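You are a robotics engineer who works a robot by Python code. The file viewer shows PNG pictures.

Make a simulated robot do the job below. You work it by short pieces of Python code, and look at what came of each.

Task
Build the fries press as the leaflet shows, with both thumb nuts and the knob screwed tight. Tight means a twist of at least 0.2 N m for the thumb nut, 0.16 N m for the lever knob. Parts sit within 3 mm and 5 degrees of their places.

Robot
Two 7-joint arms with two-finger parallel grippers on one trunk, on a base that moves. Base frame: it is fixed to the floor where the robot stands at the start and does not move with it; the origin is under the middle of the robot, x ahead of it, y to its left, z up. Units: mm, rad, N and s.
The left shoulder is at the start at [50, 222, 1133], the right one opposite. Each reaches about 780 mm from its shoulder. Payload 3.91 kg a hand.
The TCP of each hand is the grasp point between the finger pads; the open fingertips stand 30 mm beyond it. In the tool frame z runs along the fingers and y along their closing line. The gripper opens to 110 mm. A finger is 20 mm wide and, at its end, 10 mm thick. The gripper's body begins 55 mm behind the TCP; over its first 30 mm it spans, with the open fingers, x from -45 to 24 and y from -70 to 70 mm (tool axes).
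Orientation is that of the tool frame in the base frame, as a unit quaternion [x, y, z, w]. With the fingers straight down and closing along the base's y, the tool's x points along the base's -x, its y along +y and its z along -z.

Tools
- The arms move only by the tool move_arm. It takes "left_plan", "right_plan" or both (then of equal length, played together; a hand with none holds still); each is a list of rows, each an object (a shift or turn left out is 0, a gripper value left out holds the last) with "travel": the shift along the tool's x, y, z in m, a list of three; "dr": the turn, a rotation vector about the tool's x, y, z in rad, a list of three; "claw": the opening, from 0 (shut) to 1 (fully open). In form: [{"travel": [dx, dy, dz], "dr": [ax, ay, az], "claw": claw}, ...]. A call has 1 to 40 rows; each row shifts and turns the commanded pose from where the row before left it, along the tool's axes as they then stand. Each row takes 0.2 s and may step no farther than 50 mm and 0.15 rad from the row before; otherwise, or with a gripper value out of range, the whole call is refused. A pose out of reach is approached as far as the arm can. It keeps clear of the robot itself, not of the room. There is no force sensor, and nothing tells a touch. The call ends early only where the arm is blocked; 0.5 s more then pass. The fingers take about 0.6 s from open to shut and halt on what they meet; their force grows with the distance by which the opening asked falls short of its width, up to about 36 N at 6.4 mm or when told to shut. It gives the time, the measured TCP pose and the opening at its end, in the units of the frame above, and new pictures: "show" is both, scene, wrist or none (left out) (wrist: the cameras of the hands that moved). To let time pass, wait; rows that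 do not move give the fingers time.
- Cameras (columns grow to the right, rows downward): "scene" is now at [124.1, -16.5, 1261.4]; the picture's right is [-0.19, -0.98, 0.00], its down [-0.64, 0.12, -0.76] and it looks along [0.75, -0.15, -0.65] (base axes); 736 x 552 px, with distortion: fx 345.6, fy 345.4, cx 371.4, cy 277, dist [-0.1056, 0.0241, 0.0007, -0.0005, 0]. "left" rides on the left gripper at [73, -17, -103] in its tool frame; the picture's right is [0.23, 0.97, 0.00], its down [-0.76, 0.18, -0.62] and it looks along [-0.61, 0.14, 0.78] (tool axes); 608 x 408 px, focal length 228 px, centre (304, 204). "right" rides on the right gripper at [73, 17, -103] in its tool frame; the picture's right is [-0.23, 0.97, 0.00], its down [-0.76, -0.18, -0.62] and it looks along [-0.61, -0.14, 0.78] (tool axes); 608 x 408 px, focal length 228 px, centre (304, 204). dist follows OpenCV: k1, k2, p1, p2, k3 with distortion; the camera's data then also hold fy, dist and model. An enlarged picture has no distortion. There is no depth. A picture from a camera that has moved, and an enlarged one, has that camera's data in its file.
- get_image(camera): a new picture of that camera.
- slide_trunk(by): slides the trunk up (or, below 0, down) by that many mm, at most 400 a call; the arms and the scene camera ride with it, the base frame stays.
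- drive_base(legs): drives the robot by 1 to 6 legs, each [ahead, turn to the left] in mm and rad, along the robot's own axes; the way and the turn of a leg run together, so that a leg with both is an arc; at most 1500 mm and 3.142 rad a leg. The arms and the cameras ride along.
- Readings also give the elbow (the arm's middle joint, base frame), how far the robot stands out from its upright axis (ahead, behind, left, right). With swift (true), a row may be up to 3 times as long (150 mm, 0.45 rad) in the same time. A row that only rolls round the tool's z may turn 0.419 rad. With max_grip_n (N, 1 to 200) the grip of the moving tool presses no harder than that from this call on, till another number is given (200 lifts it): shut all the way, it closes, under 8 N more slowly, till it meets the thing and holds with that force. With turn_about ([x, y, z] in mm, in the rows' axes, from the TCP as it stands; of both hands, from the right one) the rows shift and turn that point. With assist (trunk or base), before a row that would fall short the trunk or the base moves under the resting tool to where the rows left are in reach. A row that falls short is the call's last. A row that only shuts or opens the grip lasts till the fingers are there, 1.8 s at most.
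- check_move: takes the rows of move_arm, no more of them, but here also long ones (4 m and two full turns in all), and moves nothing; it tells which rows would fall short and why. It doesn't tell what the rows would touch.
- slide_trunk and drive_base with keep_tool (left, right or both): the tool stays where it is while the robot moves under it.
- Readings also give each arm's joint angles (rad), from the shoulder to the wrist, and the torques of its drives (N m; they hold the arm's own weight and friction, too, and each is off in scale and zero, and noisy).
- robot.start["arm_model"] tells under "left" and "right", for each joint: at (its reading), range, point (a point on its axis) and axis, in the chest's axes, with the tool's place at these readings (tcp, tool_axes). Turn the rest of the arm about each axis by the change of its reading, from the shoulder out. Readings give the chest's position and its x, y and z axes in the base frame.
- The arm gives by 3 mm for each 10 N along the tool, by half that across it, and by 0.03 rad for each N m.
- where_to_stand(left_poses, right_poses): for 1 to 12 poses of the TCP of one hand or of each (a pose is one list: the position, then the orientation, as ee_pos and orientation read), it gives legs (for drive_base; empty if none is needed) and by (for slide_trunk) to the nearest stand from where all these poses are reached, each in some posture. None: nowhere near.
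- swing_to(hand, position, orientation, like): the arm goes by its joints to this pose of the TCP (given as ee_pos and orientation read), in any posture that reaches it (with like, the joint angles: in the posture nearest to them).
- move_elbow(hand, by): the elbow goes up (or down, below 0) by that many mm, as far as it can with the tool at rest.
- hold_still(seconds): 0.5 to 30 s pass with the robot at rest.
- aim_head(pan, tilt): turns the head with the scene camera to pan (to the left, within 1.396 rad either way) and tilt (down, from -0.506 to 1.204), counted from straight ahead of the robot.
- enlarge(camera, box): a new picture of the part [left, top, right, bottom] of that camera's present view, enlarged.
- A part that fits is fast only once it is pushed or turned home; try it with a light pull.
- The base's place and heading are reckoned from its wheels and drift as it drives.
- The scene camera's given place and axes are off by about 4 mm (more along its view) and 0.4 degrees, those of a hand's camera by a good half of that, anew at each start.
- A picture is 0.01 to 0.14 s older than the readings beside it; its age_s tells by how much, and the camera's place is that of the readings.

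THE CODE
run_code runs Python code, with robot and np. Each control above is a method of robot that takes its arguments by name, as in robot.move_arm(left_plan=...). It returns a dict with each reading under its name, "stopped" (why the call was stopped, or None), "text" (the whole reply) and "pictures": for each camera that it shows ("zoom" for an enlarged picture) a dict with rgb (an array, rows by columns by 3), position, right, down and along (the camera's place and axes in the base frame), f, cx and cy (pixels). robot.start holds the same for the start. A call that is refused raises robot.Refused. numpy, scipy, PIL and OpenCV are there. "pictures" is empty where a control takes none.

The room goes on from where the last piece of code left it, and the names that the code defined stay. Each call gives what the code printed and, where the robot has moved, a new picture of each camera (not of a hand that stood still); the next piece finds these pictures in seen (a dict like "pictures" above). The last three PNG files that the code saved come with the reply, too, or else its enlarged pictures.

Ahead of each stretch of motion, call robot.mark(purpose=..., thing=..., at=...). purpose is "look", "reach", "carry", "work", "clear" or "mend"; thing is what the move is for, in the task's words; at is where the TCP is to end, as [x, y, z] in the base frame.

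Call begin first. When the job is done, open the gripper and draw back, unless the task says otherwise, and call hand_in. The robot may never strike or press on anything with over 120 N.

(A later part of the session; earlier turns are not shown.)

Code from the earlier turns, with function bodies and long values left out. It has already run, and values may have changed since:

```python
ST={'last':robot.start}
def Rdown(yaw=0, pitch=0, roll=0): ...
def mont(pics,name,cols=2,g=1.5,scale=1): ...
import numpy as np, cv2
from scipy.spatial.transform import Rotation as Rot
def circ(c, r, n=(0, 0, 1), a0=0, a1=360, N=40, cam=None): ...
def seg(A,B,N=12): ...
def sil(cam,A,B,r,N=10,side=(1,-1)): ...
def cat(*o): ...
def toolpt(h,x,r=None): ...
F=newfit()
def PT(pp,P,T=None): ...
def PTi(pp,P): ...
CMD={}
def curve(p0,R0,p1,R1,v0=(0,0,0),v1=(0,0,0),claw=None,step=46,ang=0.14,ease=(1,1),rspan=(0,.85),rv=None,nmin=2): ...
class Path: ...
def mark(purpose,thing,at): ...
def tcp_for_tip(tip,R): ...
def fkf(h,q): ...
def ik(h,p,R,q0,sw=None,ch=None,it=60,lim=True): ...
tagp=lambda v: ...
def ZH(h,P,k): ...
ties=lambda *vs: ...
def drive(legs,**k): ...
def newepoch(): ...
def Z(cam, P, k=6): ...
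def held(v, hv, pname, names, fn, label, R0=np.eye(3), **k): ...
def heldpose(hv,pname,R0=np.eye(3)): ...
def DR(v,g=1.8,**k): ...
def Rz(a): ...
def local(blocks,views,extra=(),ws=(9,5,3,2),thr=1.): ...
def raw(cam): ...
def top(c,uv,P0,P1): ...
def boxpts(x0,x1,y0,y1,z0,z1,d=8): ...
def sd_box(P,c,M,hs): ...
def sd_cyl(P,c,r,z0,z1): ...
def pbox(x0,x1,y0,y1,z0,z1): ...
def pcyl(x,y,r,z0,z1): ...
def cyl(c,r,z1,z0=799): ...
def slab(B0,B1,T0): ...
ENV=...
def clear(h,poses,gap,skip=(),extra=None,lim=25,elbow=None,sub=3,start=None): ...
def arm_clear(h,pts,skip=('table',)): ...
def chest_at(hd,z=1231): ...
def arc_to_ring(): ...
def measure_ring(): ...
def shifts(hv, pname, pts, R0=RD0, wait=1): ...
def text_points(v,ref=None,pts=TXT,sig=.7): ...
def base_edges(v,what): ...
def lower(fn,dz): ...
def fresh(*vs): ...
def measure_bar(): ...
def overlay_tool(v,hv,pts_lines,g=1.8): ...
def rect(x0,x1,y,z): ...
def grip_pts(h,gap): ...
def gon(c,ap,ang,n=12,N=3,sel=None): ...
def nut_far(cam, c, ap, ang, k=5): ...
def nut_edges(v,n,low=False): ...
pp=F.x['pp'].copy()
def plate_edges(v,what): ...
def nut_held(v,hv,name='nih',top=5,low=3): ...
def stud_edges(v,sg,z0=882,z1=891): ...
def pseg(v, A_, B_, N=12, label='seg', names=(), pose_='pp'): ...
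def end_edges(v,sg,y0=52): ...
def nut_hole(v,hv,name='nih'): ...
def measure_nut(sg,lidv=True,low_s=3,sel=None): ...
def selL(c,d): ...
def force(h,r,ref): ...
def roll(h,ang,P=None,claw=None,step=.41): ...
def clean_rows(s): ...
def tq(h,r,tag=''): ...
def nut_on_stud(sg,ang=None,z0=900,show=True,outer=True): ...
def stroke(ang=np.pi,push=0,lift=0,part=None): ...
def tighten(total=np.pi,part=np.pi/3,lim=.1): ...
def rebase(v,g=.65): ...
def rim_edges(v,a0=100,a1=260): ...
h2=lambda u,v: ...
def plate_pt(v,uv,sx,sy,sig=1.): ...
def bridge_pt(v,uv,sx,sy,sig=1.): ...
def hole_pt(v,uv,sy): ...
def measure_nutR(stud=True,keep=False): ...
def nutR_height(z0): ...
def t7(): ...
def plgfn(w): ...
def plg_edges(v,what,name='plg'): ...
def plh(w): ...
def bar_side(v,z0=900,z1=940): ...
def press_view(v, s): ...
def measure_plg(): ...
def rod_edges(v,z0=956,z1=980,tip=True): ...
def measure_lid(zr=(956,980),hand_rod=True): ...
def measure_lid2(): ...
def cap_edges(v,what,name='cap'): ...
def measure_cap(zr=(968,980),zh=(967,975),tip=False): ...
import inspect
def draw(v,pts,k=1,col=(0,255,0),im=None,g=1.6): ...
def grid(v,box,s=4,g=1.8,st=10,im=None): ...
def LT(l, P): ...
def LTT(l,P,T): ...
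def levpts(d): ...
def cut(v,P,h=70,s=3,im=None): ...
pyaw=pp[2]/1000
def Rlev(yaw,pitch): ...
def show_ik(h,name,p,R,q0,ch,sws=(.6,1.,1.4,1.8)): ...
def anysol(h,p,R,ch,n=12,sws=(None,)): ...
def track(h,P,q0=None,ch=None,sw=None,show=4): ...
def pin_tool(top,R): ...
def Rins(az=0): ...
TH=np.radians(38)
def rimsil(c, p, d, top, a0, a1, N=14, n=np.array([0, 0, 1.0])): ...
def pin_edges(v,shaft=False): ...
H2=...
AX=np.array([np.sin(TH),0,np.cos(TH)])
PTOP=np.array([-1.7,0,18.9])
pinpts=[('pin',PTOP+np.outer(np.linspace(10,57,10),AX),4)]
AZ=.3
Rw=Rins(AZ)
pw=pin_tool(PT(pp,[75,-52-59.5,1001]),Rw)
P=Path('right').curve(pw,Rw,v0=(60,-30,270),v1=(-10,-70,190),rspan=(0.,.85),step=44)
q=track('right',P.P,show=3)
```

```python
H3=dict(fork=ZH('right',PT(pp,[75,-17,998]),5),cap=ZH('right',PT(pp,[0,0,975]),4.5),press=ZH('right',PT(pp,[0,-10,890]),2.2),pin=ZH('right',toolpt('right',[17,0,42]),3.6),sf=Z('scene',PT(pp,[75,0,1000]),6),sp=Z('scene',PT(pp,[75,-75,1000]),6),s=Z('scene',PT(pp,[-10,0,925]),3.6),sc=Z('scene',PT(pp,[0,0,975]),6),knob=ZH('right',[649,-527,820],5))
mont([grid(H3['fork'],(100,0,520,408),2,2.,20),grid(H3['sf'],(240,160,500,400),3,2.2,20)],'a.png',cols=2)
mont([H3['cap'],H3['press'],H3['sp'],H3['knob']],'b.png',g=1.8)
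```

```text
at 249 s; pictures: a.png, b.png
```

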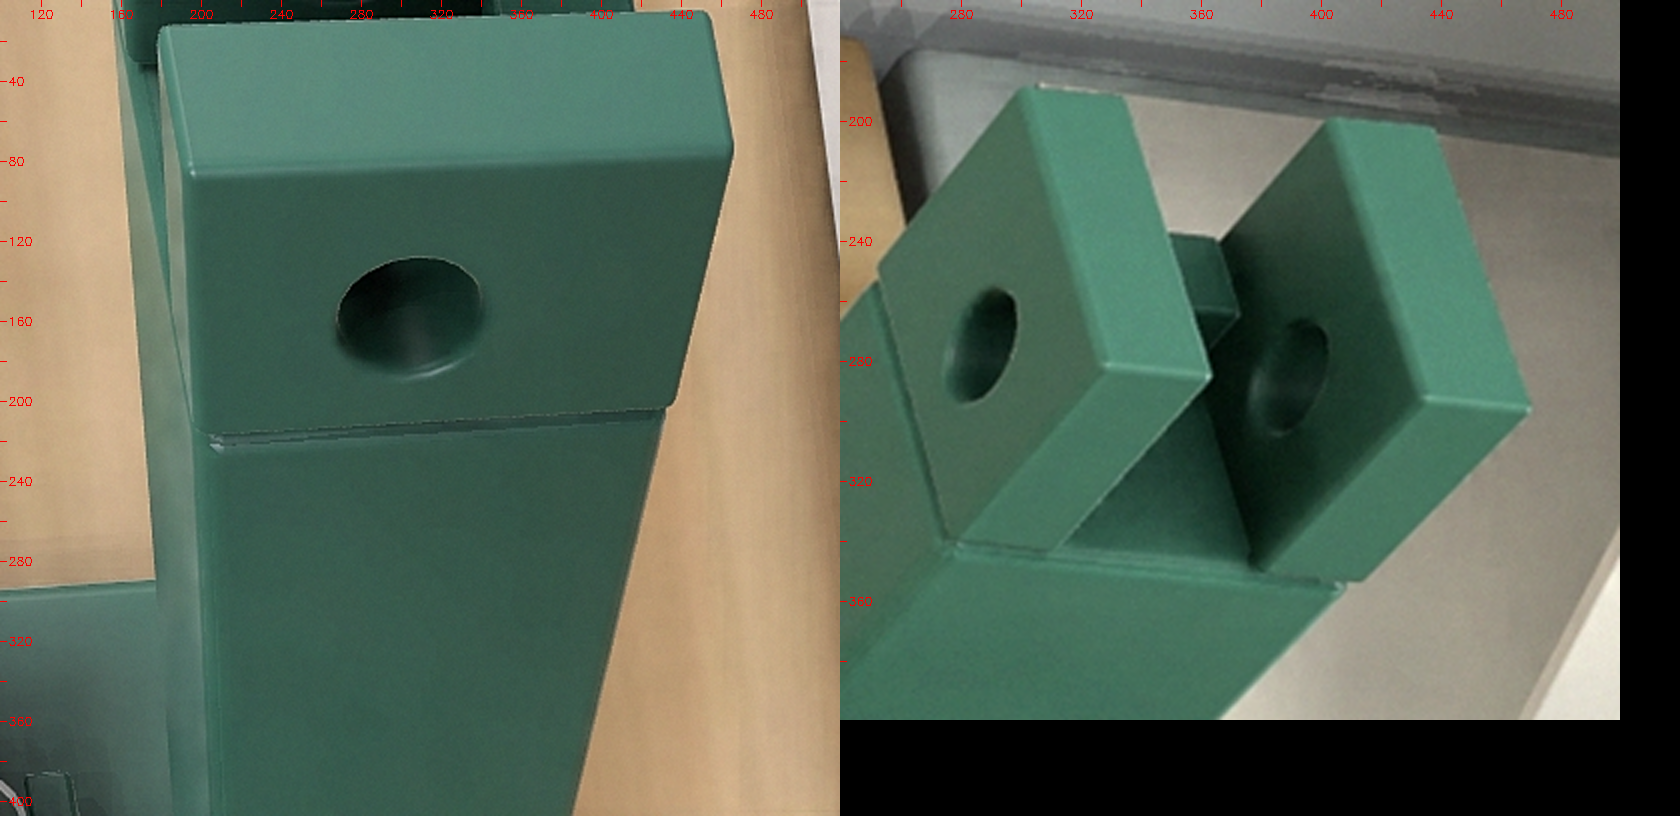

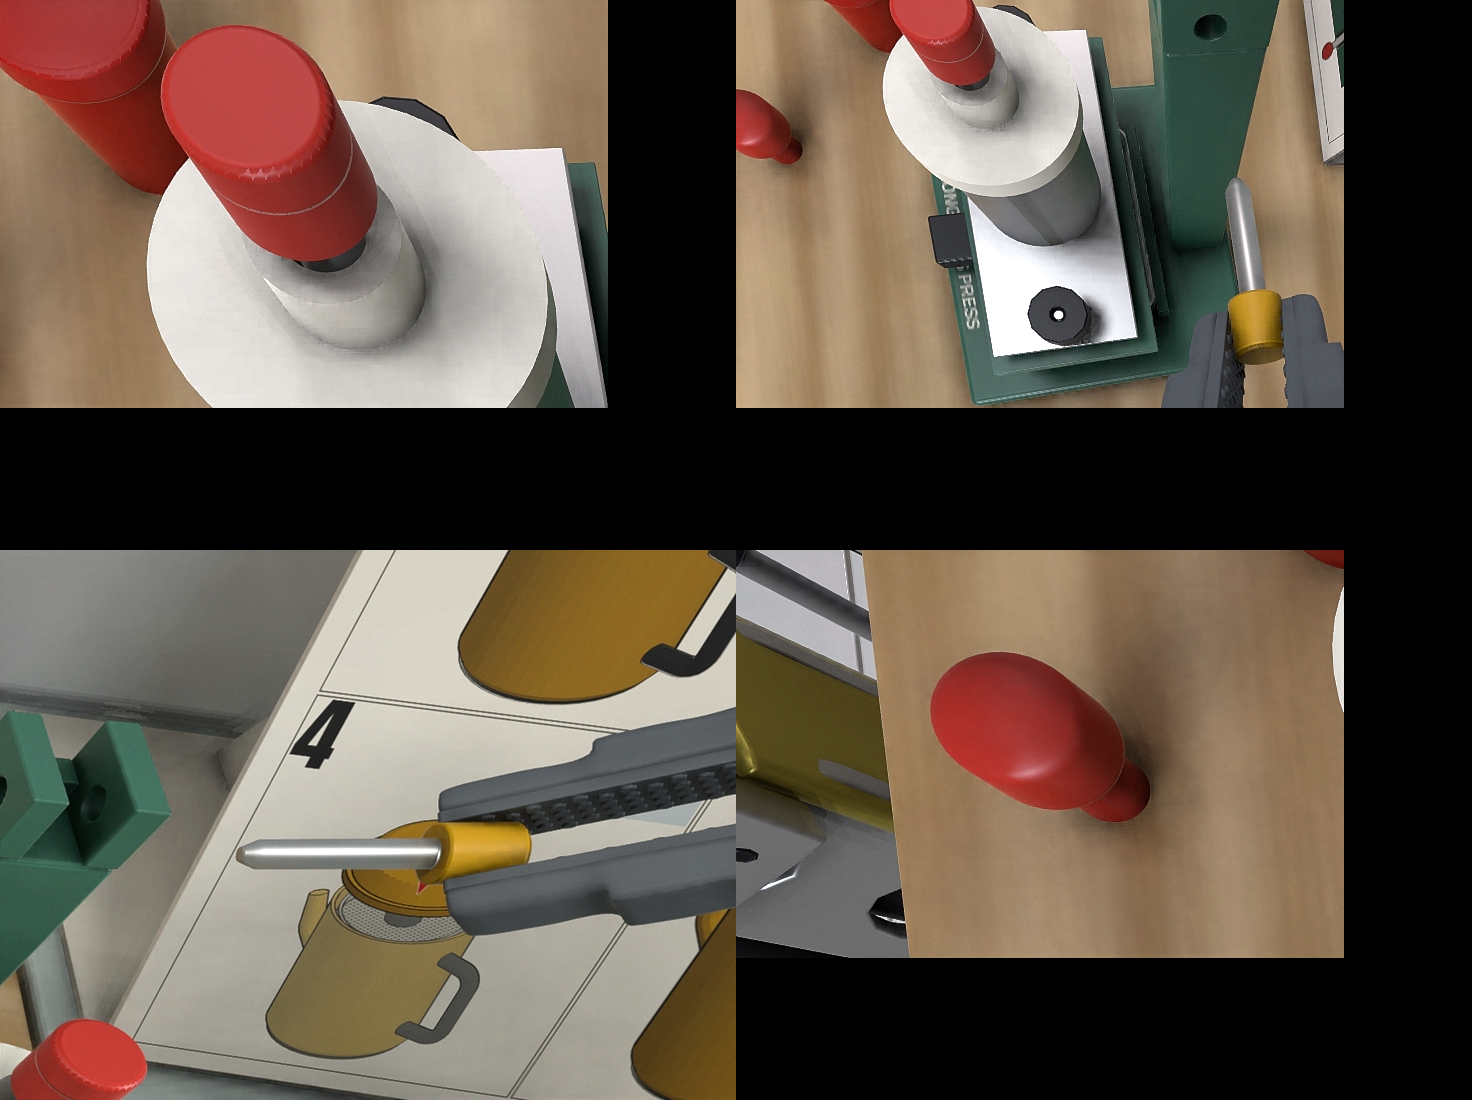

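```python
FK='x0 x1 yc wi wo zf zt xh zh rh xs zs'.split()
F.par('fork',[61,94.5,0,8,17,991.5,1013.3,75.5,1001,5,85,1003],[3,3,2,2,2,3,3,3,3,2,3,5])
bv=.2
def fkp(d,k):
    x0,x1,yc,wi,wo,zf,zt,xh,zh,rh,xs,zs=d
    X={'F':x0+bv,'B':x1-bv,'S':xs+bv}[k[0]];Y=yc+{'L':wo-bv,'l':wi+bv,'r':-wi-bv,'R':-wo+bv}[k[1]];Zz={'T':zt-bv,'f':zf+bv,'s':zs-bv}[k[2]]
    return np.array([X,Y,Zz])
def fork_edges(v,what):
    o=[]
    for w in what.split():
        if w[0]=='h':
            def fn(c,p,d,w=w):
                y=d[2]+{'L':d[4],'l':d[3],'r':-d[3],'R':-d[4]}[w[1]];cc=PTi(p,c)-[d[7],y,d[8]];a=np.arctan2(cc[2],cc[0])
                t=a+np.radians(np.linspace(-75,75,16));return PT(p,np.c_[d[7]+d[9]*np.cos(t),np.full(16,y-np.sign(cc[1])*.3),d[8]+d[9]*np.sin(t)],np.c_[-np.sin(t),0*t,np.cos(t)])
        else:
            def fn(c,p,d,w=w):
                A_,B_=fkp(d,w[:3]),fkp(d,w[4:]);u=(B_-A_)/np.linalg.norm(B_-A_);return PT(p,*seg(A_+1.5*u,B_-1.5*u,8))
        o.append(F.edge(v,['pp','fork'],fn,label='fk'+w))
    return o
vf,sf,vp,s=H3['fork'],H3['sf'],H3['press'],H3['s'];fresh(vf,sf,H2['fork'])
new=plate_edges(vp,'F B R')+text_points(vp)+text_points(s)+plate_edges(s,'L_')+bar_side(s,895,925)
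local(new,[vf,sf],[],ws=(10,5,3));F.report(new,lim=.6)
sp=dict(BLT=(304,188),BlT=(335,191.5),FLT=(327.5,281),FlT=(363.5,285),BrT=(402,199),BRT=(438,202),FrT=(434,293),FRT=(470,295.5),BLf=(252,250),FLf=(277,340),Flf=(310,343),FRf=(413,354),Srs=(373,264),Brs=(364,238))
rp=dict(FrT=(178,13),BrT=(454,5),BRT=(466,74),FRT=(195,86),BRf=(436,203),FRf=(203,216))
lp=dict(FRT=(44,358),FrT=(80,355),FlT=(152,346),FLT=(188,344),BLT=(417,273),BLf=(428,157),FLf=(205,208),Flf=(169,214),FRf=(65,227))
pb=[F.point(x,uv,['pp','fork'],lambda p,d,k=k:PT(p,fkp(d,k)),label='fk'+k,sig=2.) for x,dd in ((sf,sp),(vf,rp),(H2['fork'],lp)) for k,uv in dd.items()]
vs=[vf,sf,H2['fork']];F.solve(['fork']+[tagp(x) for x in vs],pb+new+ties(*vs));F.show('fork');F.report(pb,lim=1.5)
ne=fork_edges(vf,'FrT-BrT BRT-BRf FRf-BRf hR')+fork_edges(sf,'BLT-BLf BLT-BlT BrT-BRT BRT-FRT FRT-FRf FlT-Flf BlT-FlT hL hr')+fork_edges(H2['fork'],'FRT-FRf FLT-BLT BLT-BLf FlT-Flf hL')
for w in (8,4,2): F.snap(w,ne,1.);F.solve(['fork']+[tagp(x) for x in vs],pb+ne+new+ties(*vs))
print(dict(zip(FK,np.round(F.x['fork'],2))));F.report(ne,lim=.6);F.show('fork',*[tagp(x) for x in vs])
mont([DR(vf),DR(H2['fork']),cut(sf,PT(pp,[75,0,1002]),120,2.2),DR(vp)],'a.png')
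```

```text
fork [  61.47    94.137   -0.09     7.962   16.754  991.852 1013.027   75.5   1001.       5.      84.979  998.849] +- [0.18 0.2  0.2  0.14 0.12 0.27 0.25 3.   3.   2.   0.74 0.48]
  scene249.5 fkBLT [-3.8  0. ]
  scene249.5 fkBRT [-1.8 -0.4]
  scene249.5 fkBLf [ 0.1 -2. ]
  scene249.5 fkBrs [1.5 1.5]
  right249.5 fkFrT [2.6 0.2]
  right249.5 fkFRf [-3.6  1.2]
  right245.5 fkBLf [-1.2 -1.9]
{'x0': np.float64(61.32), 'x1': np.float64(94.06), 'yc': np.float64(-0.11), 'wi': np.float64(7.95), 'wo': np.float64(16.91), 'zf': np.float64(991.87), 'zt': np.float64(1013.06), 'xh': np.float64(75.17), 'zh': np.float64(1001.29), 'rh': np.float64(4.57), 'xs': np.float64(84.95), 'zs': np.float64(998.92)}
  scene249.5 fkhL 16 / 16 med|r| 0.73 mean -0.65
  right245.5 fkFLT-BLT 0 / 8 med|r| 0.00 mean 0.00
  right245.5 fkBLT-BLf 0 / 8 med|r| 0.00 mean 0.00
  right245.5 fkhL 0 / 16 med|r| 0.00 mean 0.00
fork [  61.319   94.062   -0.11     7.949   16.91   991.866 1013.062   75.166 1001.287    4.574   84.949  998.925] +- [0.16 0.16 0.16 0.05 0.05 0.24 0.23 0.16 0.26 0.1  0.72 0.46]
t_right249.5 [ 0.158  1.413 -0.065 -0.712  0.259 -0.309] +- [0.24 0.27 0.27 0.92 0.83 0.88]
t_scene249.5 [ 0.019 -0.301 -0.27  -0.426  0.181 -0.399] +- [0.44 0.46 0.45 0.83 0.78 0.92]
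t_right245.5 [-0.54  -0.253 -0.525 -1.577 -1.883  2.069] +- [0.35 0.34 0.33 0.96 0.8  0.86]
at 249 s; pictures: a.png
```

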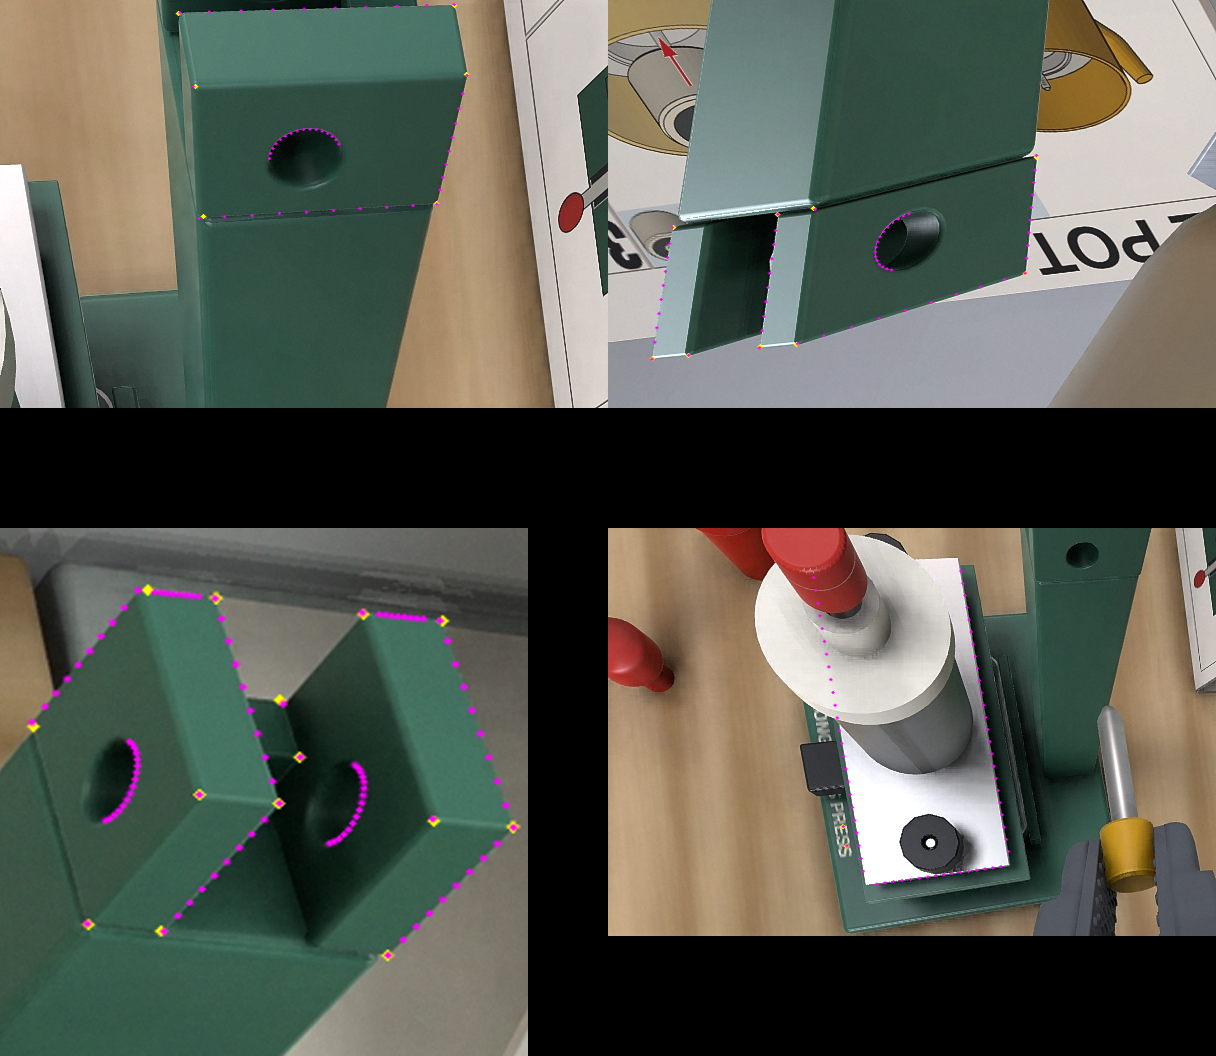

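```python
F.par('capp',PT(pp,[-.7,.7,991.2]),[3,3,3])
def cap_edges(v):
    return [F.edge(v,['capp','capd'],lambda c,p,d:rimsil(c,p,d,True,140,220,12),label='capFar'),F.edge(v,['capp','capd'],lambda c,p,d:sil(c,p-[0,0,3],p-[0,0,d[1]-2],d[0],N=6),label='capSide'),F.edge(v,['capp','capd'],lambda c,p,d:circ(p-[0,0,d[1]],d[0],a0=-60,a1=60,N=12,cam=c),label='capFoot')]
nc=cap_edges(H3['cap'])+cap_edges(H3['sc'])
for w in (10,5,2): F.snap(w,nc,1.);F.solve(['capp'],nc)
print('cap top',PTi(pp,F.x['capp']));F.report(nc,lim=.6)
# the pin in the hand: part frame has z from the head's top to the tip
RP0=Rot.from_rotvec([0,TH,0]).as_matrix()
F.par('pih',[*PTOP,0,0,0],[2,1,2,15,50,1e-6]);F.par('pinL',[59.5,4.5,2.],[1.5,2,1])
def pinf(w):
    return {'shaft':lambda c,d,L:sil(c,[0,0,d[1]+5],[0,0,L[0]-L[1]-1],d[3],N=10),'cone':lambda c,d,L:cone(c,d,L),
    'tip':lambda c,d,L:circ([0,0,L[0]],L[2],a0=130,a1=230,N=6,cam=c) if c[2]<L[0] else circ([0,0,L[0]],L[2],a0=-50,a1=50,N=6,cam=c),
    'sh':lambda c,d,L:circ([0,0,d[1]-d[2]*.5],d[0]-d[2]*.2,a0=-30,a1=30,N=8,cam=c),
    'top':lambda c,d,L:circ([0,0,d[2]*.3],d[0]-d[2]*.7,a0=145,a1=215,N=8,cam=c)}[w]
def cone(c,d,L):
    a=np.arctan2(c[1],c[0]);k=(d[3]-L[2])/L[1];h=np.arccos(np.clip((d[3]-k*(c[2]-(L[0]-L[1])))/np.hypot(c[0],c[1]),-1,1));o=[]
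    for sg in (1,-1):
        u=np.array([np.cos(a+sg*h),np.sin(a+sg*h),0]);A_=u*d[3]+[0,0,L[0]-L[1]];B_=u*L[2]+[0,0,L[0]];o.append(seg(A_+(B_-A_)*.2,A_+(B_-A_)*.8,4))
    return cat(*o)
def pin_blocks(v,hv,what): return [held(v,hv,'pih',['pind','pinL'],pinf(w),'pin'+w,RP0) for w in what.split()]
F.fixed
npin=pin_blocks(H3['pin'],vf,'shaft cone tip sh top')+pin_blocks(H3['sp'],vf,'shaft cone tip')
allb=pb+ne+new+npin+ties(vf,sf)
for w in (12,6,3,2): F.snap(w,npin,1.);F.solve(['pih','pinL',tagp(vf),tagp(sf)],allb)
F.show('pih','pinL');F.report(npin)
def pin_where(v):
    p,R=heldpose(v,'pih',RP0);a=Rz(-pyaw).apply(R.apply([0,0,1]));t=PTi(pp,p)+a*F.x['pinL'][0];print('pin tip',np.round(t,2),'axis',np.round(a,4));return t,a
pin_where(vf)
mont([DR(H3['pin']),DR(H3['sp']),DR(H3['cap']),DR(H3['sc'])],'a.png')
```

```text
cap top [ -0.636   1.137 991.868]
  right249.5 capFar 12 / 12 med|r| 0.64 mean -0.65
  right249.5 capSide 12 / 12 med|r| 0.82 mean -0.73
  right249.5 capFoot 12 / 12 med|r| 0.95 mean -0.84
  scene249.5 capSide 12 / 12 med|r| 0.92 mean -0.43
  scene249.5 capFoot 12 / 12 med|r| 0.66 mean -0.67
pih [-2.42  -0.176 19.81   1.747 29.346  0.   ] +- [0.18 0.17 0.3  4.45 6.05 0.  ]
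pinL [59.805  5.128  1.319] +- [0.19 0.41 0.14]
  zero pinshaft 20 / 20 med|r| 0.14 mean 0.08
  zero pincone 8 / 8 med|r| 0.17 mean -0.19
  zero pintip 6 / 6 med|r| 0.46 mean -0.41
  zero pinsh 8 / 8 med|r| 0.16 mean -0.24
  zero pintop 6 / 8 med|r| 0.37 mean -0.31
  scene249.5 pinshaft 20 / 20 med|r| 0.50 mean 0.11
  scene249.5 pincone 8 / 8 med|r| 0.44 mean 0.44
  scene249.5 pintip 6 / 6 med|r| 0.25 mean -0.04
pin tip [ 77.18 -54.06 987.12] axis [ 0.062  0.976 -0.207]
at 249 s; pictures: a.png
```

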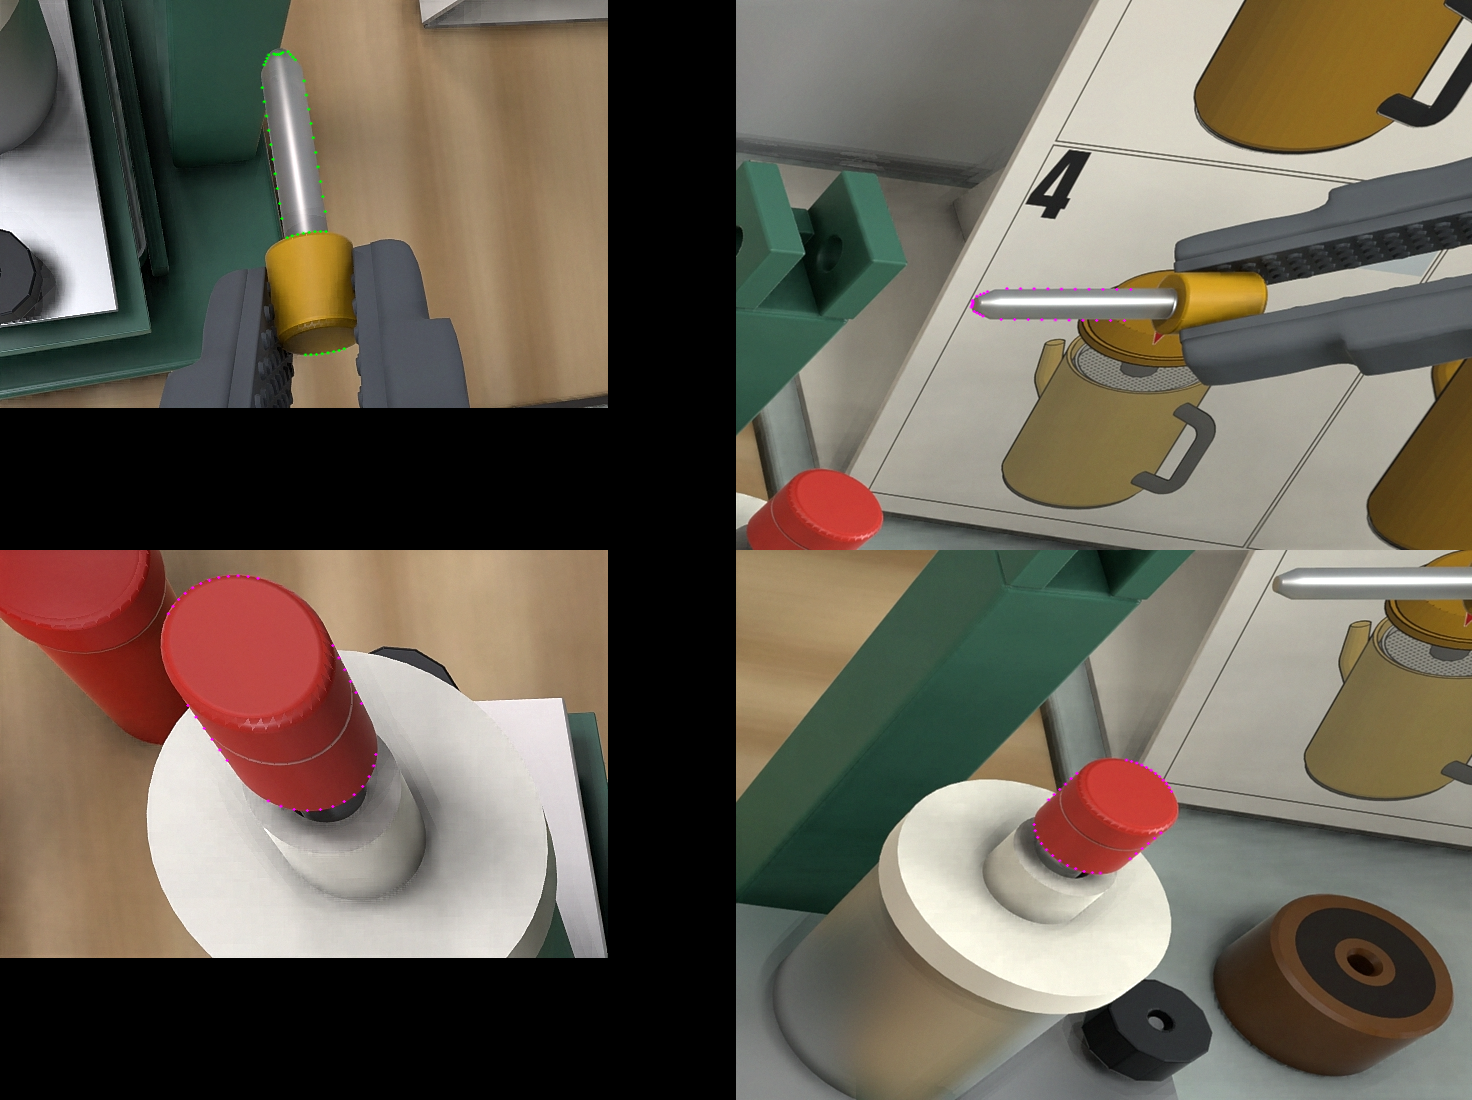

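```python
def Rins(az=0): return Rz(pyaw)*Rot.from_rotvec([0,-az,0])*Rdown(-np.pi/2,-(np.pi/2-TH))
ENV['cup']=cyl((806,232),45,930)
HD=-.17;ch=chest_at(HD,1230);lev=F.x['lev']
GX=-62   # grasp place along the lever, from the hole
R1=Rlev(lev[2]/1000,0);p1=tcp_for_tip(LT(lev,[GX,0,3.5]),R1);R2=Rlev(pyaw,0);p2=tcp_for_tip(PT(pp,[75.2+GX,0,991.9+3.5]),R2)
ql=np.array(ST['last']['left_joint angles'])
levpts_t=[('lever',np.array([[x-GX,0,33.5-z] for x in np.linspace(-180,4,24) for z in (5,13)]),7)]
for sw in (1.2,1.5,1.8):
    qh,e,pts=ik('left',p1+[0,0,45],R1,[-0.45,1.07,0.37,1.27,-1.97,1.33,2.37],sw,ch);print('sw',sw,e<1e-3,np.round(qh,2),np.round(pts[3]))
    for t in np.linspace(0,1,6):
        Pq,Rm,pts,_=fkf('left',ql+(qh-ql)*t);print('   ',np.round(ch[0]@Pq+ch[1]),np.round((ch[0]@Rm)[:,2],2),end='')
    print()
    rv=np.array([0,0,(lev[2]/1000-pyaw)])
    Pc=curve(p1+[0,0,20],R1,p2+[0,0,45],R2,v0=(20,-20,330),v1=(-120,150,120),rspan=(.2,.95),rv=rv,step=46)
    q=track('left',Pc,qh,ch,show=4);print(len(Pc))
clear('left',Pc,14,extra=levpts_t,lim=90)
```

```text
sw 1.2 True [-0.8   0.81  1.01  1.4  -2.07  1.53  2.25] [ 386.   67. 1088.]
    [ 758. -189. 1224.] [-0. -0. -1.]    [ 816. -215. 1188.] [ 0.   -0.25 -0.97]    [ 868. -193. 1122.] [ 0.03 -0.46 -0.89]    [ 881. -101. 1014.] [ 0.12 -0.52 -0.85]    [801.  59. 901.] [ 0.16 -0.35 -0.92]    [612. 246. 877.] [-0.  0. -1.]
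0 [613. 244. 871.] e 0.000 [-0.79  0.8   0.99  1.4  -2.08  1.52  2.25] marg 0.36 elbow [ 386.   66. 1086.] d 475 [(179, 'cup')]
4 [ 629.  174. 1006.] e 0.000 [-0.89  0.82  1.29  1.84 -1.95  1.91  2.55] marg 0.10 elbow [ 374.   73. 1107.] d 386 [(264, 'cup')]
8 [ 653.   45. 1088.] e 0.000 [-1.05  0.99  1.47  2.25 -1.58  2.01  2.67] marg 0.00 elbow [ 397.   99. 1156.] d 289 [(345, 'cup')]
12 [ 682. -102. 1128.] e 0.000 [-1.01  1.47  1.45  2.45 -1.26  1.89  2.83] marg 0.06 elbow [ 519.  117. 1222.] d 236 [(346, 'cup')]
16 [ 715. -253. 1141.] e 0.000 [-1.07  2.14  1.45  2.33 -1.17  1.61  2.76] marg 0.08 elbow [ 671.   32. 1313.] d 269 [(382, 'cup')]
19 [ 744. -365. 1136.] e 0.005 [-1.15  2.57  1.46  2.04 -1.21  1.52  2.47] marg 0.00 elbow [ 737.  -76. 1334.] d 340 [(340, 'wall')]
20 [ 756. -402. 1131.] e 0.118 [-1.15  2.57  1.44  1.93 -1.21  1.49  2.33] marg 0.00 elbow [ 737.  -76. 1334.] d 366 [(334, 'wall')]
21 [ 768. -439. 1124.] e 0.236 [-1.15  2.57  1.42  1.83 -1.22  1.46  2.19] marg 0.00 elbow [ 737.  -75. 1333.] d 389 [(309, 'wall')]
22 [ 781. -474. 1115.] e 0.366 [-1.15  2.57  1.4   1.73 -1.23  1.43  2.04] marg 0.00 elbow [ 737.  -75. 1333.] d 410 [(286, 'wall')]
23 [ 795. -509. 1104.] e 0.500 [-1.15  2.57  1.37  1.65 -1.23  1.4   1.89] marg 0.00 elbow [ 737.  -75. 1332.] d 428 [(264, 'wall')]
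24 [ 811. -541. 1090.] e 0.634 [-1.15  2.57  1.34  1.56 -1.24  1.36  1.77] marg 0.00 elbow [ 738.  -75. 1332.] d 444 [(244, 'wall')]
25 [ 825. -563. 1077.] e 0.732 [-1.15  2.57  1.32  1.51 -1.24  1.33  1.75] marg 0.00 elbow [ 738.  -75. 1331.] d 454 [(230, 'wall')]
26 [ 832. -572. 1070.] e 0.775 [-1.15  2.57  1.3   1.48 -1.24  1.31  1.74] marg 0.00 elbow [ 738.  -75. 1331.] d 459 [(224, 'wall')]
27
sw 1.5 True [-1.04  0.91  0.96  1.4  -1.86  1.35  2.32] [ 380.   87. 1135.]
    [ 758. -189. 1224.] [-0. -0. -1.]    [ 810. -217. 1171.] [-0.07 -0.28 -0.96]    [ 853. -195. 1091.] [-0.06 -0.51 -0.86]    [ 855. -104.  978.] [ 0.04 -0.57 -0.82]    [772.  55. 876.] [ 0.12 -0.39 -0.91]    [612. 246. 877.] [ 0.  0. -1.]
0 [613. 244. 871.] e 0.000 [-1.03  0.91  0.94  1.4  -1.86  1.34  2.33] marg 0.12 elbow [ 381.   87. 1133.] d 475 [(184, 'cup')]
4 [ 629.  174. 1006.] e 0.000 [-1.15  0.86  1.35  1.84 -1.8   1.74  2.6 ] marg 0.00 elbow [ 359.   84. 1153.] d 386 [(270, 'cup')]
8 [ 653.   45. 1088.] e 0.000 [-1.12  1.    1.51  2.25 -1.56  1.97  2.67] marg 0.03 elbow [ 393.  101. 1166.] d 289 [(347, 'cup')]
12 [ 682. -102. 1128.] e 0.000 [-1.06  1.47  1.5   2.45 -1.26  1.88  2.83] marg 0.06 elbow [ 519.  117. 1224.] d 236 [(347, 'cup')]
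16 [ 715. -253. 1141.] e 0.000 [-1.12  2.14  1.5   2.33 -1.18  1.63  2.77] marg 0.04 elbow [ 674.   32. 1306.] d 269 [(375, 'cup')]
19 [ 744. -365. 1136.] e 0.005 [-1.15  2.57  1.46  2.04 -1.21  1.52  2.47] marg 0.00 elbow [ 737.  -76. 1334.] d 340 [(340, 'wall')]
20 [ 756. -402. 1131.] e 0.118 [-1.15  2.57  1.44  1.93 -1.21  1.49  2.33] marg 0.00 elbow [ 737.  -76. 1334.] d 366 [(334, 'wall')]
21 [ 768. -439. 1124.] e 0.236 [-1.15  2.57  1.42  1.83 -1.22  1.46  2.19] marg 0.00 elbow [ 737.  -75. 1333.] d 389 [(309, 'wall')]
22 [ 781. -474. 1115.] e 0.366 [-1.15  2.57  1.4   1.73 -1.23  1.43  2.04] marg 0.00 elbow [ 737.  -75. 1333.] d 410 [(286, 'wall')]
23 [ 795. -509. 1104.] e 0.500 [-1.15  2.57  1.37  1.65 -1.23  1.4   1.89] marg 0.00 elbow [ 737.  -75. 1332.] d 428 [(264, 'wall')]
24 [ 811. -541. 1090.] e 0.634 [-1.15  2.57  1.34  1.56 -1.24  1.36  1.77] marg 0.00 elbow [ 738.  -75. 1332.] d 444 [(244, 'wall')]
25 [ 825. -563. 1077.] e 0.732 [-1.15  2.57  1.32  1.51 -1.24  1.33  1.75] marg 0.00 elbow [ 738.  -75. 1331.] d 454 [(230, 'wall')]
26 [ 832. -572. 1070.] e 0.775 [-1.15  2.57  1.3   1.48 -1.24  1.31  1.74] marg 0.00 elbow [ 738.  -75. 1331.] d 459 [(224, 'wall')]
27
sw 1.8 False [-1.15  1.02  0.99  1.41 -1.63  1.17  2.36] [ 397.  101. 1162.]
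    [ 758. -189. 1224.] [-0. -0. -1.]    [ 805. -220. 1169.] [-0.1  -0.33 -0.94]    [ 847. -198. 1091.] [-0.08 -0.59 -0.81]    [ 854. -106.  988.] [ 0.08 -0.65 -0.76]    [792.  50. 899.] [ 0.22 -0.45 -0.87]    [675. 235. 902.] [ 0.19 -0.03 -0.98]
0 [613. 244. 871.] e 0.000 [-1.15  0.97  0.93  1.39 -1.76  1.25  2.35] marg 0.00 elbow [ 384.   95. 1156.] d 475 [(186, 'cup')]
4 [ 629.  174. 1006.] e 0.000 [-1.15  0.86  1.35  1.84 -1.8   1.74  2.6 ] marg 0.00 elbow [ 359.   84. 1153.] d 386 [(270, 'cup')]
8 [ 653.   45. 1088.] e 0.000 [-1.12  1.    1.51  2.25 -1.56  1.97  2.67] marg 0.03 elbow [ 393.  101. 1166.] d 289 [(347, 'cup')]
12 [ 682. -102. 1128.] e 0.000 [-1.06  1.47  1.5   2.45 -1.26  1.88  2.83] marg 0.06 elbow [ 519.  117. 1224.] d 236 [(347, 'cup')]
16 [ 715. -253. 1141.] e 0.000 [-1.12  2.14  1.5   2.33 -1.18  1.63  2.77] marg 0.04 elbow [ 674.   32. 1306.] d 269 [(375, 'cup')]
19 [ 744. -365. 1136.] e 0.005 [-1.15  2.57  1.46  2.04 -1.21  1.52  2.47] marg 0.00 elbow [ 737.  -76. 1334.] d 340 [(340, 'wall')]
20 [ 756. -402. 1131.] e 0.118 [-1.15  2.57  1.44  1.93 -1.21  1.49  2.33] marg 0.00 elbow [ 737.  -76. 1334.] d 366 [(334, 'wall')]
21 [ 768. -439. 1124.] e 0.236 [-1.15  2.57  1.42  1.83 -1.22  1.46  2.19] marg 0.00 elbow [ 737.  -75. 1333.] d 389 [(309, 'wall')]
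22 [ 781. -474. 1115.] e 0.366 [-1.15  2.57  1.4   1.73 -1.23  1.43  2.04] marg 0.00 elbow [ 737.  -75. 1333.] d 410 [(286, 'wall')]
23 [ 795. -509. 1104.] e 0.500 [-1.15  2.57  1.37  1.65 -1.23  1.4   1.89] marg 0.00 elbow [ 737.  -75. 1332.] d 428 [(264, 'wall')]
24 [ 811. -541. 1090.] e 0.634 [-1.15  2.57  1.34  1.56 -1.24  1.36  1.77] marg 0.00 elbow [ 738.  -75. 1332.] d 444 [(244, 'wall')]
25 [ 825. -563. 1077.] e 0.732 [-1.15  2.57  1.32  1.51 -1.24  1.33  1.75] marg 0.00 elbow [ 738.  -75. 1331.] d 454 [(230, 'wall')]
26 [ 832. -572. 1070.] e 0.775 [-1.15  2.57  1.3   1.48 -1.24  1.31  1.74] marg 0.00 elbow [ 738.  -75. 1331.] d 459 [(224, 'wall')]
27
clearance: lever-post 21 (row 26), lever-cup 30 (row 1), lever-table 37 (row 0), finger-table 42 (row 0), lever-cap 44 (row 26), finger-post 46 (row 26), finger-cap 49 (row 26), lever-rod 51 (row 26), finger-rod 56 (row 26), lever-boss 69 (row 26), finger-boss 74 (row 26), lever-lidOn 82 (row 26), lever-barrel 85 (row 26), finger-lidOn 87 (row 26)
at 249 s; pictures: none, as the robot has not moved
```

```python
for sw in (1.2,1.5,1.8):
    qh,e,pts=ik('left',p1+[0,0,45],R1,[2.1,2.23,-2.18,1.4,-1.86,1.35,2.32],sw,ch);print('sw',sw,e<1e-3,np.round(qh,2),np.round(pts[3]))
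    for t in np.linspace(0,1,6):
        Pq,Rm,pts,_=fkf('left',ql+(qh-ql)*t);print('   ',np.round(ch[0]@Pq+ch[1]),np.round((ch[0]@Rm)[:,2],2),end='')
    print()
    track('left',[(p1,R1)],qh,ch)
    Pc=curve(p1+[0,0,20],R1,p2+[0,0,45],R2,v0=(70,-20,300),v1=(-30,200,110),rspan=(.1,.85),rv=rv,step=46)
    q=track('left',Pc,qh,ch,show=3);print(len(Pc))
    track('left',[(p2,R2)],q,ch)
clear('left',Pc,14,extra=levpts_t,lim=90)
```

```text
sw 1.2 True [ 2.34  2.33 -2.13  1.4  -2.07  1.53  2.25] [ 386.   67. 1088.]
    [ 758. -189. 1224.] [-0. -0. -1.]    [ 811.  -98. 1210.] [ 0.12 -0.09 -0.99]    [ 827.   19. 1172.] [ 0.21 -0.08 -0.97]    [ 795.  135. 1101.] [ 0.23 -0.03 -0.97]    [718. 219. 999.] [ 0.15  0.02 -0.99]    [612. 246. 877.] [-0.  0. -1.]
0 [612. 246. 832.] e 0.000 [ 2.41  2.34 -2.25  1.3  -2.1   1.42  2.21] marg 0.22 elbow [ 395.   63. 1075.] d 491 [(160, 'cup')]
0 [616. 244. 871.] e 0.000 [ 2.36  2.33 -2.16  1.39 -2.08  1.52  2.26] marg 0.24 elbow [ 389.   67. 1085.] d 476 [(176, 'cup')]
3 [647. 200. 971.] e 0.000 [ 2.28  2.27 -1.97  1.68 -1.99  1.78  2.35] marg 0.23 elbow [ 389.   80. 1109.] d 421 [(226, 'cup')]
6 [ 678.  117. 1042.] e 0.000 [ 2.28  2.17 -1.9   1.97 -1.83  1.96  2.29] marg 0.05 elbow [ 411.   93. 1127.] d 358 [(280, 'cup')]
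9 [ 708.   16. 1087.] e 0.000 [ 2.34  1.96 -1.96  2.18 -1.6   2.    2.33] marg 0.01 elbow [ 463.  111. 1159.] d 306 [(322, 'cup')]
12 [ 736.  -91. 1114.] e 0.000 [ 2.37  1.58 -2.07  2.27 -1.38  1.81  2.36] marg 0.20 elbow [ 544.  112. 1234.] d 283 [(341, 'cup')]
15 [ 761. -202. 1127.] e 0.000 [ 2.29  1.11 -2.06  2.21 -1.23  1.54  2.24] marg 0.30 elbow [ 635.   58. 1320.] d 299 [(344, 'wall')]
18 [ 785. -314. 1128.] e 0.000 [ 2.16  0.7  -1.95  2.01 -1.16  1.41  2.  ] marg 0.50 elbow [ 708.  -39. 1357.] d 348 [(327, 'wall')]
21 [ 807. -426. 1117.] e 0.000 [ 2.02  0.33 -1.86  1.69 -1.16  1.4   1.65] marg 0.61 elbow [ 749. -146. 1349.] d 420 [(301, 'post')]
24 [ 826. -535. 1088.] e 0.000 [ 1.89 -0.05 -1.86  1.23 -1.17  1.41  1.55] marg 0.36 elbow [ 751. -259. 1317.] d 501 [(234, 'post')]
26 [ 832. -572. 1070.] e 0.000 [ 1.82 -0.19 -1.87  1.01 -1.17  1.42  1.49] marg 0.21 elbow [ 741. -301. 1296.] d 531 [(211, 'post')]
27
0 [ 832. -572. 1025.] e 0.000 [ 1.75 -0.2  -1.92  1.02 -1.21  1.34  1.5 ] marg 0.20 elbow [ 744. -304. 1274.] d 531 [(171, 'post')]
sw 1.5 True [ 2.1   2.23 -2.18  1.4  -1.86  1.35  2.32] [ 380.   87. 1135.]
    [ 758. -189. 1224.] [-0. -0. -1.]    [ 809. -113. 1195.] [ 0.06 -0.12 -0.99]    [ 831.  -11. 1144.] [ 0.13 -0.15 -0.98]    [ 807.  100. 1070.] [ 0.16 -0.11 -0.98]    [732. 193. 978.] [ 0.12 -0.05 -0.99]    [612. 246. 877.] [-0.  0. -1.]
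0 [612. 246. 832.] e 0.000 [ 2.19  2.22 -2.35  1.3  -1.86  1.24  2.3 ] marg 0.22 elbow [ 392.   86. 1121.] d 491 [(163, 'cup')]
0 [616. 244. 871.] e 0.000 [ 2.12  2.22 -2.21  1.39 -1.86  1.34  2.33] marg 0.35 elbow [ 384.   88. 1133.] d 476 [(181, 'cup')]
3 [647. 200. 971.] e 0.000 [ 1.99  2.2  -1.92  1.68 -1.81  1.59  2.41] marg 0.37 elbow [ 378.   94. 1159.] d 421 [(233, 'cup')]
6 [ 678.  117. 1042.] e 0.000 [ 1.97  2.12 -1.76  1.97 -1.71  1.79  2.33] marg 0.22 elbow [ 396.  103. 1172.] d 358 [(286, 'cup')]
9 [ 708.   16. 1087.] e 0.000 [ 2.01  1.92 -1.72  2.18 -1.54  1.87  2.33] marg 0.14 elbow [ 451.  116. 1191.] d 306 [(335, 'cup')]
12 [ 736.  -91. 1114.] e 0.000 [ 2.04  1.58 -1.74  2.27 -1.38  1.8   2.36] marg 0.21 elbow [ 543.  112. 1235.] d 283 [(342, 'cup')]
15 [ 761. -202. 1127.] e 0.000 [ 2.01  1.16 -1.73  2.21 -1.28  1.66  2.28] marg 0.30 elbow [ 646.   61. 1286.] d 299 [(343, 'wall')]
18 [ 785. -314. 1128.] e 0.000 [ 1.94  0.74 -1.7   2.01 -1.27  1.57  2.06] marg 0.44 elbow [ 723.  -32. 1312.] d 348 [(324, 'wall')]
21 [ 807. -426. 1117.] e 0.000 [ 1.86  0.36 -1.67  1.69 -1.31  1.55  1.7 ] marg 0.46 elbow [ 762. -141. 1308.] d 420 [(296, 'post')]
24 [ 826. -535. 1088.] e 0.000 [ 1.77 -0.02 -1.69  1.23 -1.34  1.52  1.59] marg 0.38 elbow [ 760. -254. 1287.] d 501 [(230, 'post')]
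26 [ 832. -572. 1070.] e 0.000 [ 1.73 -0.17 -1.71  1.01 -1.35  1.52  1.52] marg 0.23 elbow [ 747. -297. 1272.] d 531 [(207, 'post')]
27
0 [ 832. -572. 1025.] e 0.000 [ 1.65 -0.18 -1.76  1.02 -1.4   1.44  1.53] marg 0.23 elbow [ 750. -298. 1249.] d 531 [(167, 'post')]
sw 1.8 True [ 1.82  2.12 -2.18  1.4  -1.64  1.16  2.36] [ 389.  103. 1184.]
    [ 758. -189. 1224.] [-0. -0. -1.]    [ 807. -129. 1180.] [-0.01 -0.16 -0.99]    [ 832.  -42. 1116.] [ 0.05 -0.23 -0.97]    [ 813.   63. 1037.] [ 0.1  -0.21 -0.97]    [740. 166. 953.] [ 0.09 -0.11 -0.99]    [612. 246. 877.] [-0.  0. -1.]
0 [612. 246. 832.] e 0.000 [ 1.93  2.07 -2.4   1.3  -1.61  1.04  2.33] marg 0.16 elbow [ 407.  105. 1170.] d 491 [(165, 'cup')]
0 [616. 244. 871.] e 0.000 [ 1.84  2.1  -2.22  1.39 -1.64  1.14  2.37] marg 0.35 elbow [ 394.  104. 1182.] d 476 [(184, 'cup')]
3 [647. 200. 971.] e 0.000 [ 1.7   2.15 -1.84  1.68 -1.66  1.42  2.44] marg 0.42 elbow [ 379.  102. 1206.] d 421 [(238, 'cup')]
6 [ 678.  117. 1042.] e 0.000 [ 1.68  2.1  -1.62  1.97 -1.6   1.63  2.34] marg 0.37 elbow [ 390.  107. 1215.] d 358 [(292, 'cup')]
9 [ 708.   16. 1087.] e 0.000 [ 1.71  1.92 -1.5   2.18 -1.49  1.77  2.33] marg 0.24 elbow [ 444.  118. 1220.] d 306 [(343, 'cup')]
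12 [ 736.  -91. 1114.] e 0.000 [ 1.75  1.58 -1.45  2.27 -1.38  1.8   2.36] marg 0.21 elbow [ 543.  112. 1235.] d 283 [(343, 'cup')]
15 [ 761. -202. 1127.] e 0.000 [ 1.75  1.16 -1.44  2.21 -1.33  1.76  2.31] marg 0.24 elbow [ 655.   59. 1258.] d 299 [(328, 'cup')]
18 [ 785. -314. 1128.] e 0.000 [ 1.73  0.74 -1.45  2.01 -1.36  1.73  2.1 ] marg 0.28 elbow [ 735.  -34. 1270.] d 348 [(322, 'wall')]
21 [ 807. -426. 1117.] e 0.000 [ 1.7   0.36 -1.47  1.69 -1.44  1.7   1.73] marg 0.31 elbow [ 770. -142. 1268.] d 420 [(291, 'post')]
24 [ 826. -535. 1088.] e 0.000 [ 1.66 -0.02 -1.53  1.23 -1.5   1.64  1.61] marg 0.37 elbow [ 764. -253. 1257.] d 501 [(225, 'post')]
26 [ 832. -572. 1070.] e 0.000 [ 1.63 -0.17 -1.55  1.01 -1.53  1.61  1.54] marg 0.23 elbow [ 751. -296. 1248.] d 531 [(204, 'post')]
27
0 [ 832. -572. 1025.] e 0.000 [ 1.55 -0.17 -1.6   1.02 -1.57  1.54  1.54] marg 0.24 elbow [ 751. -295. 1224.] d 531 [(163, 'post')]
clearance: lever-cup 20 (row 2), lever-post 21 (row 26), lever-table 36 (row 0), finger-table 42 (row 0), lever-cap 44 (row 26), finger-post 46 (row 26), finger-cap 49 (row 26), lever-rod 51 (row 26), finger-rod 56 (row 26), lever-boss 69 (row 26), finger-boss 74 (row 26), lever-lidOn 82 (row 26), lever-barrel 85 (row 26), finger-lidOn 87 (row 26)
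at 249 s; pictures: none, as the robot has not moved
```

```python
mark('reach','lever',p1)
r=drive([[0,HD-ST['last']['robot x, y, heading'][2]]],keep_tool='right');newepoch()
print(r['text'][-700:])
```

```text
left [758.2, -190.0, 1222.0] [0.083, 0.997, 0.0, -0.002] gap 110.0 q [2.033, 1.114, -1.436, 2.063, -1.105, 1.941, -2.086]
right [910.1, -681.5, 1016.7] [0.561, 0.75, 0.315, -0.157] gap 14.2 q [1.433, 0.716, -1.569, 1.058, 2.234, -1.244, 1.288]
t 255.9 stopped None chest [390.8, -390.2, 1229.8] base [390.5, -391.5, -0.167]
.063, -1.105, 1.941, -2.086]
left_joint torques: [11.42, -2.02, 6.06, -3.15, 0.0, -0.01, -0.1]
left_elbow: [651.1, 54.5, 1299.4]
right_ee_pos: [910.1, -681.5, 1016.7]
right_orientation: [0.561, 0.75, 0.315, -0.157]
right_finger_gap: 14.2
right_joint angles: [1.433, 0.716, -1.569, 1.058, 2.234, -1.244, 1.288]
right_joint torques: [13.93, 0.72, 5.02, -0.26, 0.57, 0.14, -0.05]
right_elbow: [604.4, -836.3, 1199.1]
trunk travel left (down, up): [-472.0, 11.0]
robot x, y, heading: [390.5, -391.5, -0.167]
stands out: [622.0, 293.0, 544.0, 460.0]
chest position: [390.8, -390.2, 1229.8]
chest axes: [[0.9855, -0.1696, 0.0], [0.1696, 0.9855, 0.0001], [0.0, -0.0001, 1.0]]
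head pan, tilt: [-0.194, 1.049]
at 256 s; pictures: scene, left
```

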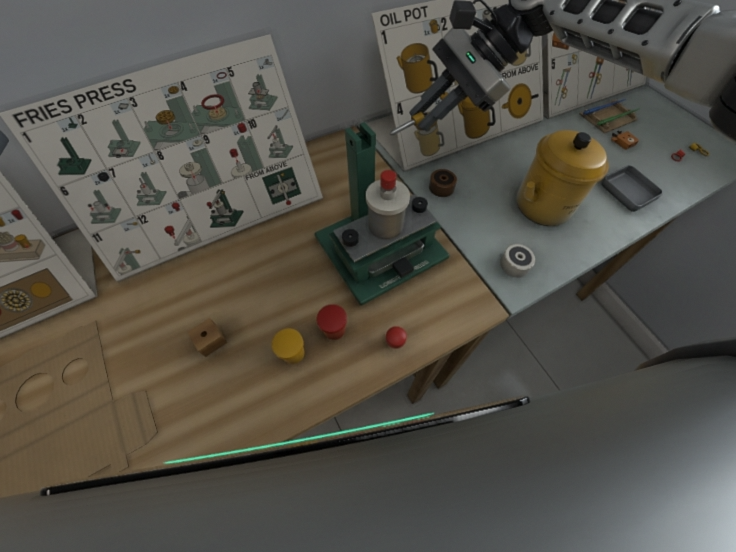

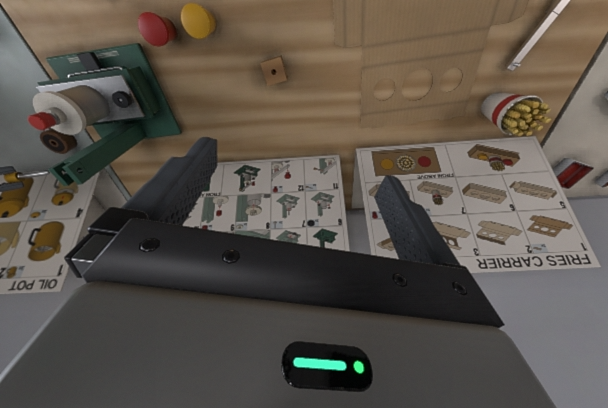

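```python
s=Z('scene',PT(pp,[0,0,905]),3.6);sf=Z('scene',PT(pp,[75,0,1000]),6);vp=ZH('right',PT(pp,[0,-10,890]),2.2);vf=ZH('right',PT(pp,[75,-17,998]),5)
lf=ZH('left',PT(pp,[75,0,1000]),6);lp_=ZH('left',PT(pp,[0,30,880]),4);ll=ZH('left',LT(lev,[-130,0,18]),5);lc=ZH('left',[806,232,860],4);lk=ZH('left',[758,-246,830],6)
fresh(s,vp,lf)
new=plate_edges(vp,'F B R')+text_points(vp)+text_points(s)+plate_edges(s,'F L')+fork_edges(vf,'FrT-BrT BRT-BRf FRf-BRf hR')+fork_edges(sf,'BLT-BLf BLT-BlT BrT-BRT BRT-FRT FRT-FRf')+text_points(lp_)+plate_edges(lp_,'F L B')+fork_edges(lf,'BLT-BLf BLT-BlT BrT-BRT FRT-FRf')
local(new,[s,vp,lf],[ST['ep']],ws=(14,8,4,2));F.report(new,lim=.7);F.show(ST['ep'],tagp(s),tagp(vp),tagp(lf))
mont([DR(s),DR(sf),DR(lp_),DR(lf),ll,lc],'a.png',cols=3,scale=.8)
```

```text
scene255.9 plL 10 / 16 med|r| 2.39 mean 2.29
  scene255.9 fkBLT-BlT 8 / 8 med|r| 1.26 mean 1.30
ep256 [-0.383 -0.763  0.942] +- [0.4  0.64 1.2 ]
t_scene255.9 [-0.485 -0.032 -0.252 -0.203 -1.803 -0.291] +- [0.46 0.47 0.32 0.86 0.88 0.91]
t_right255.9 [-0.357  0.977  0.684 -0.58  -0.224  0.22 ] +- [0.33 0.34 0.18 0.94 0.74 0.96]
t_left255.9 [-0.13   0.551 -0.024  0.086  1.718 -1.926] +- [0.35 0.33 0.33 0.68 0.74 0.72]
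at 256 s; pictures: a.png
```

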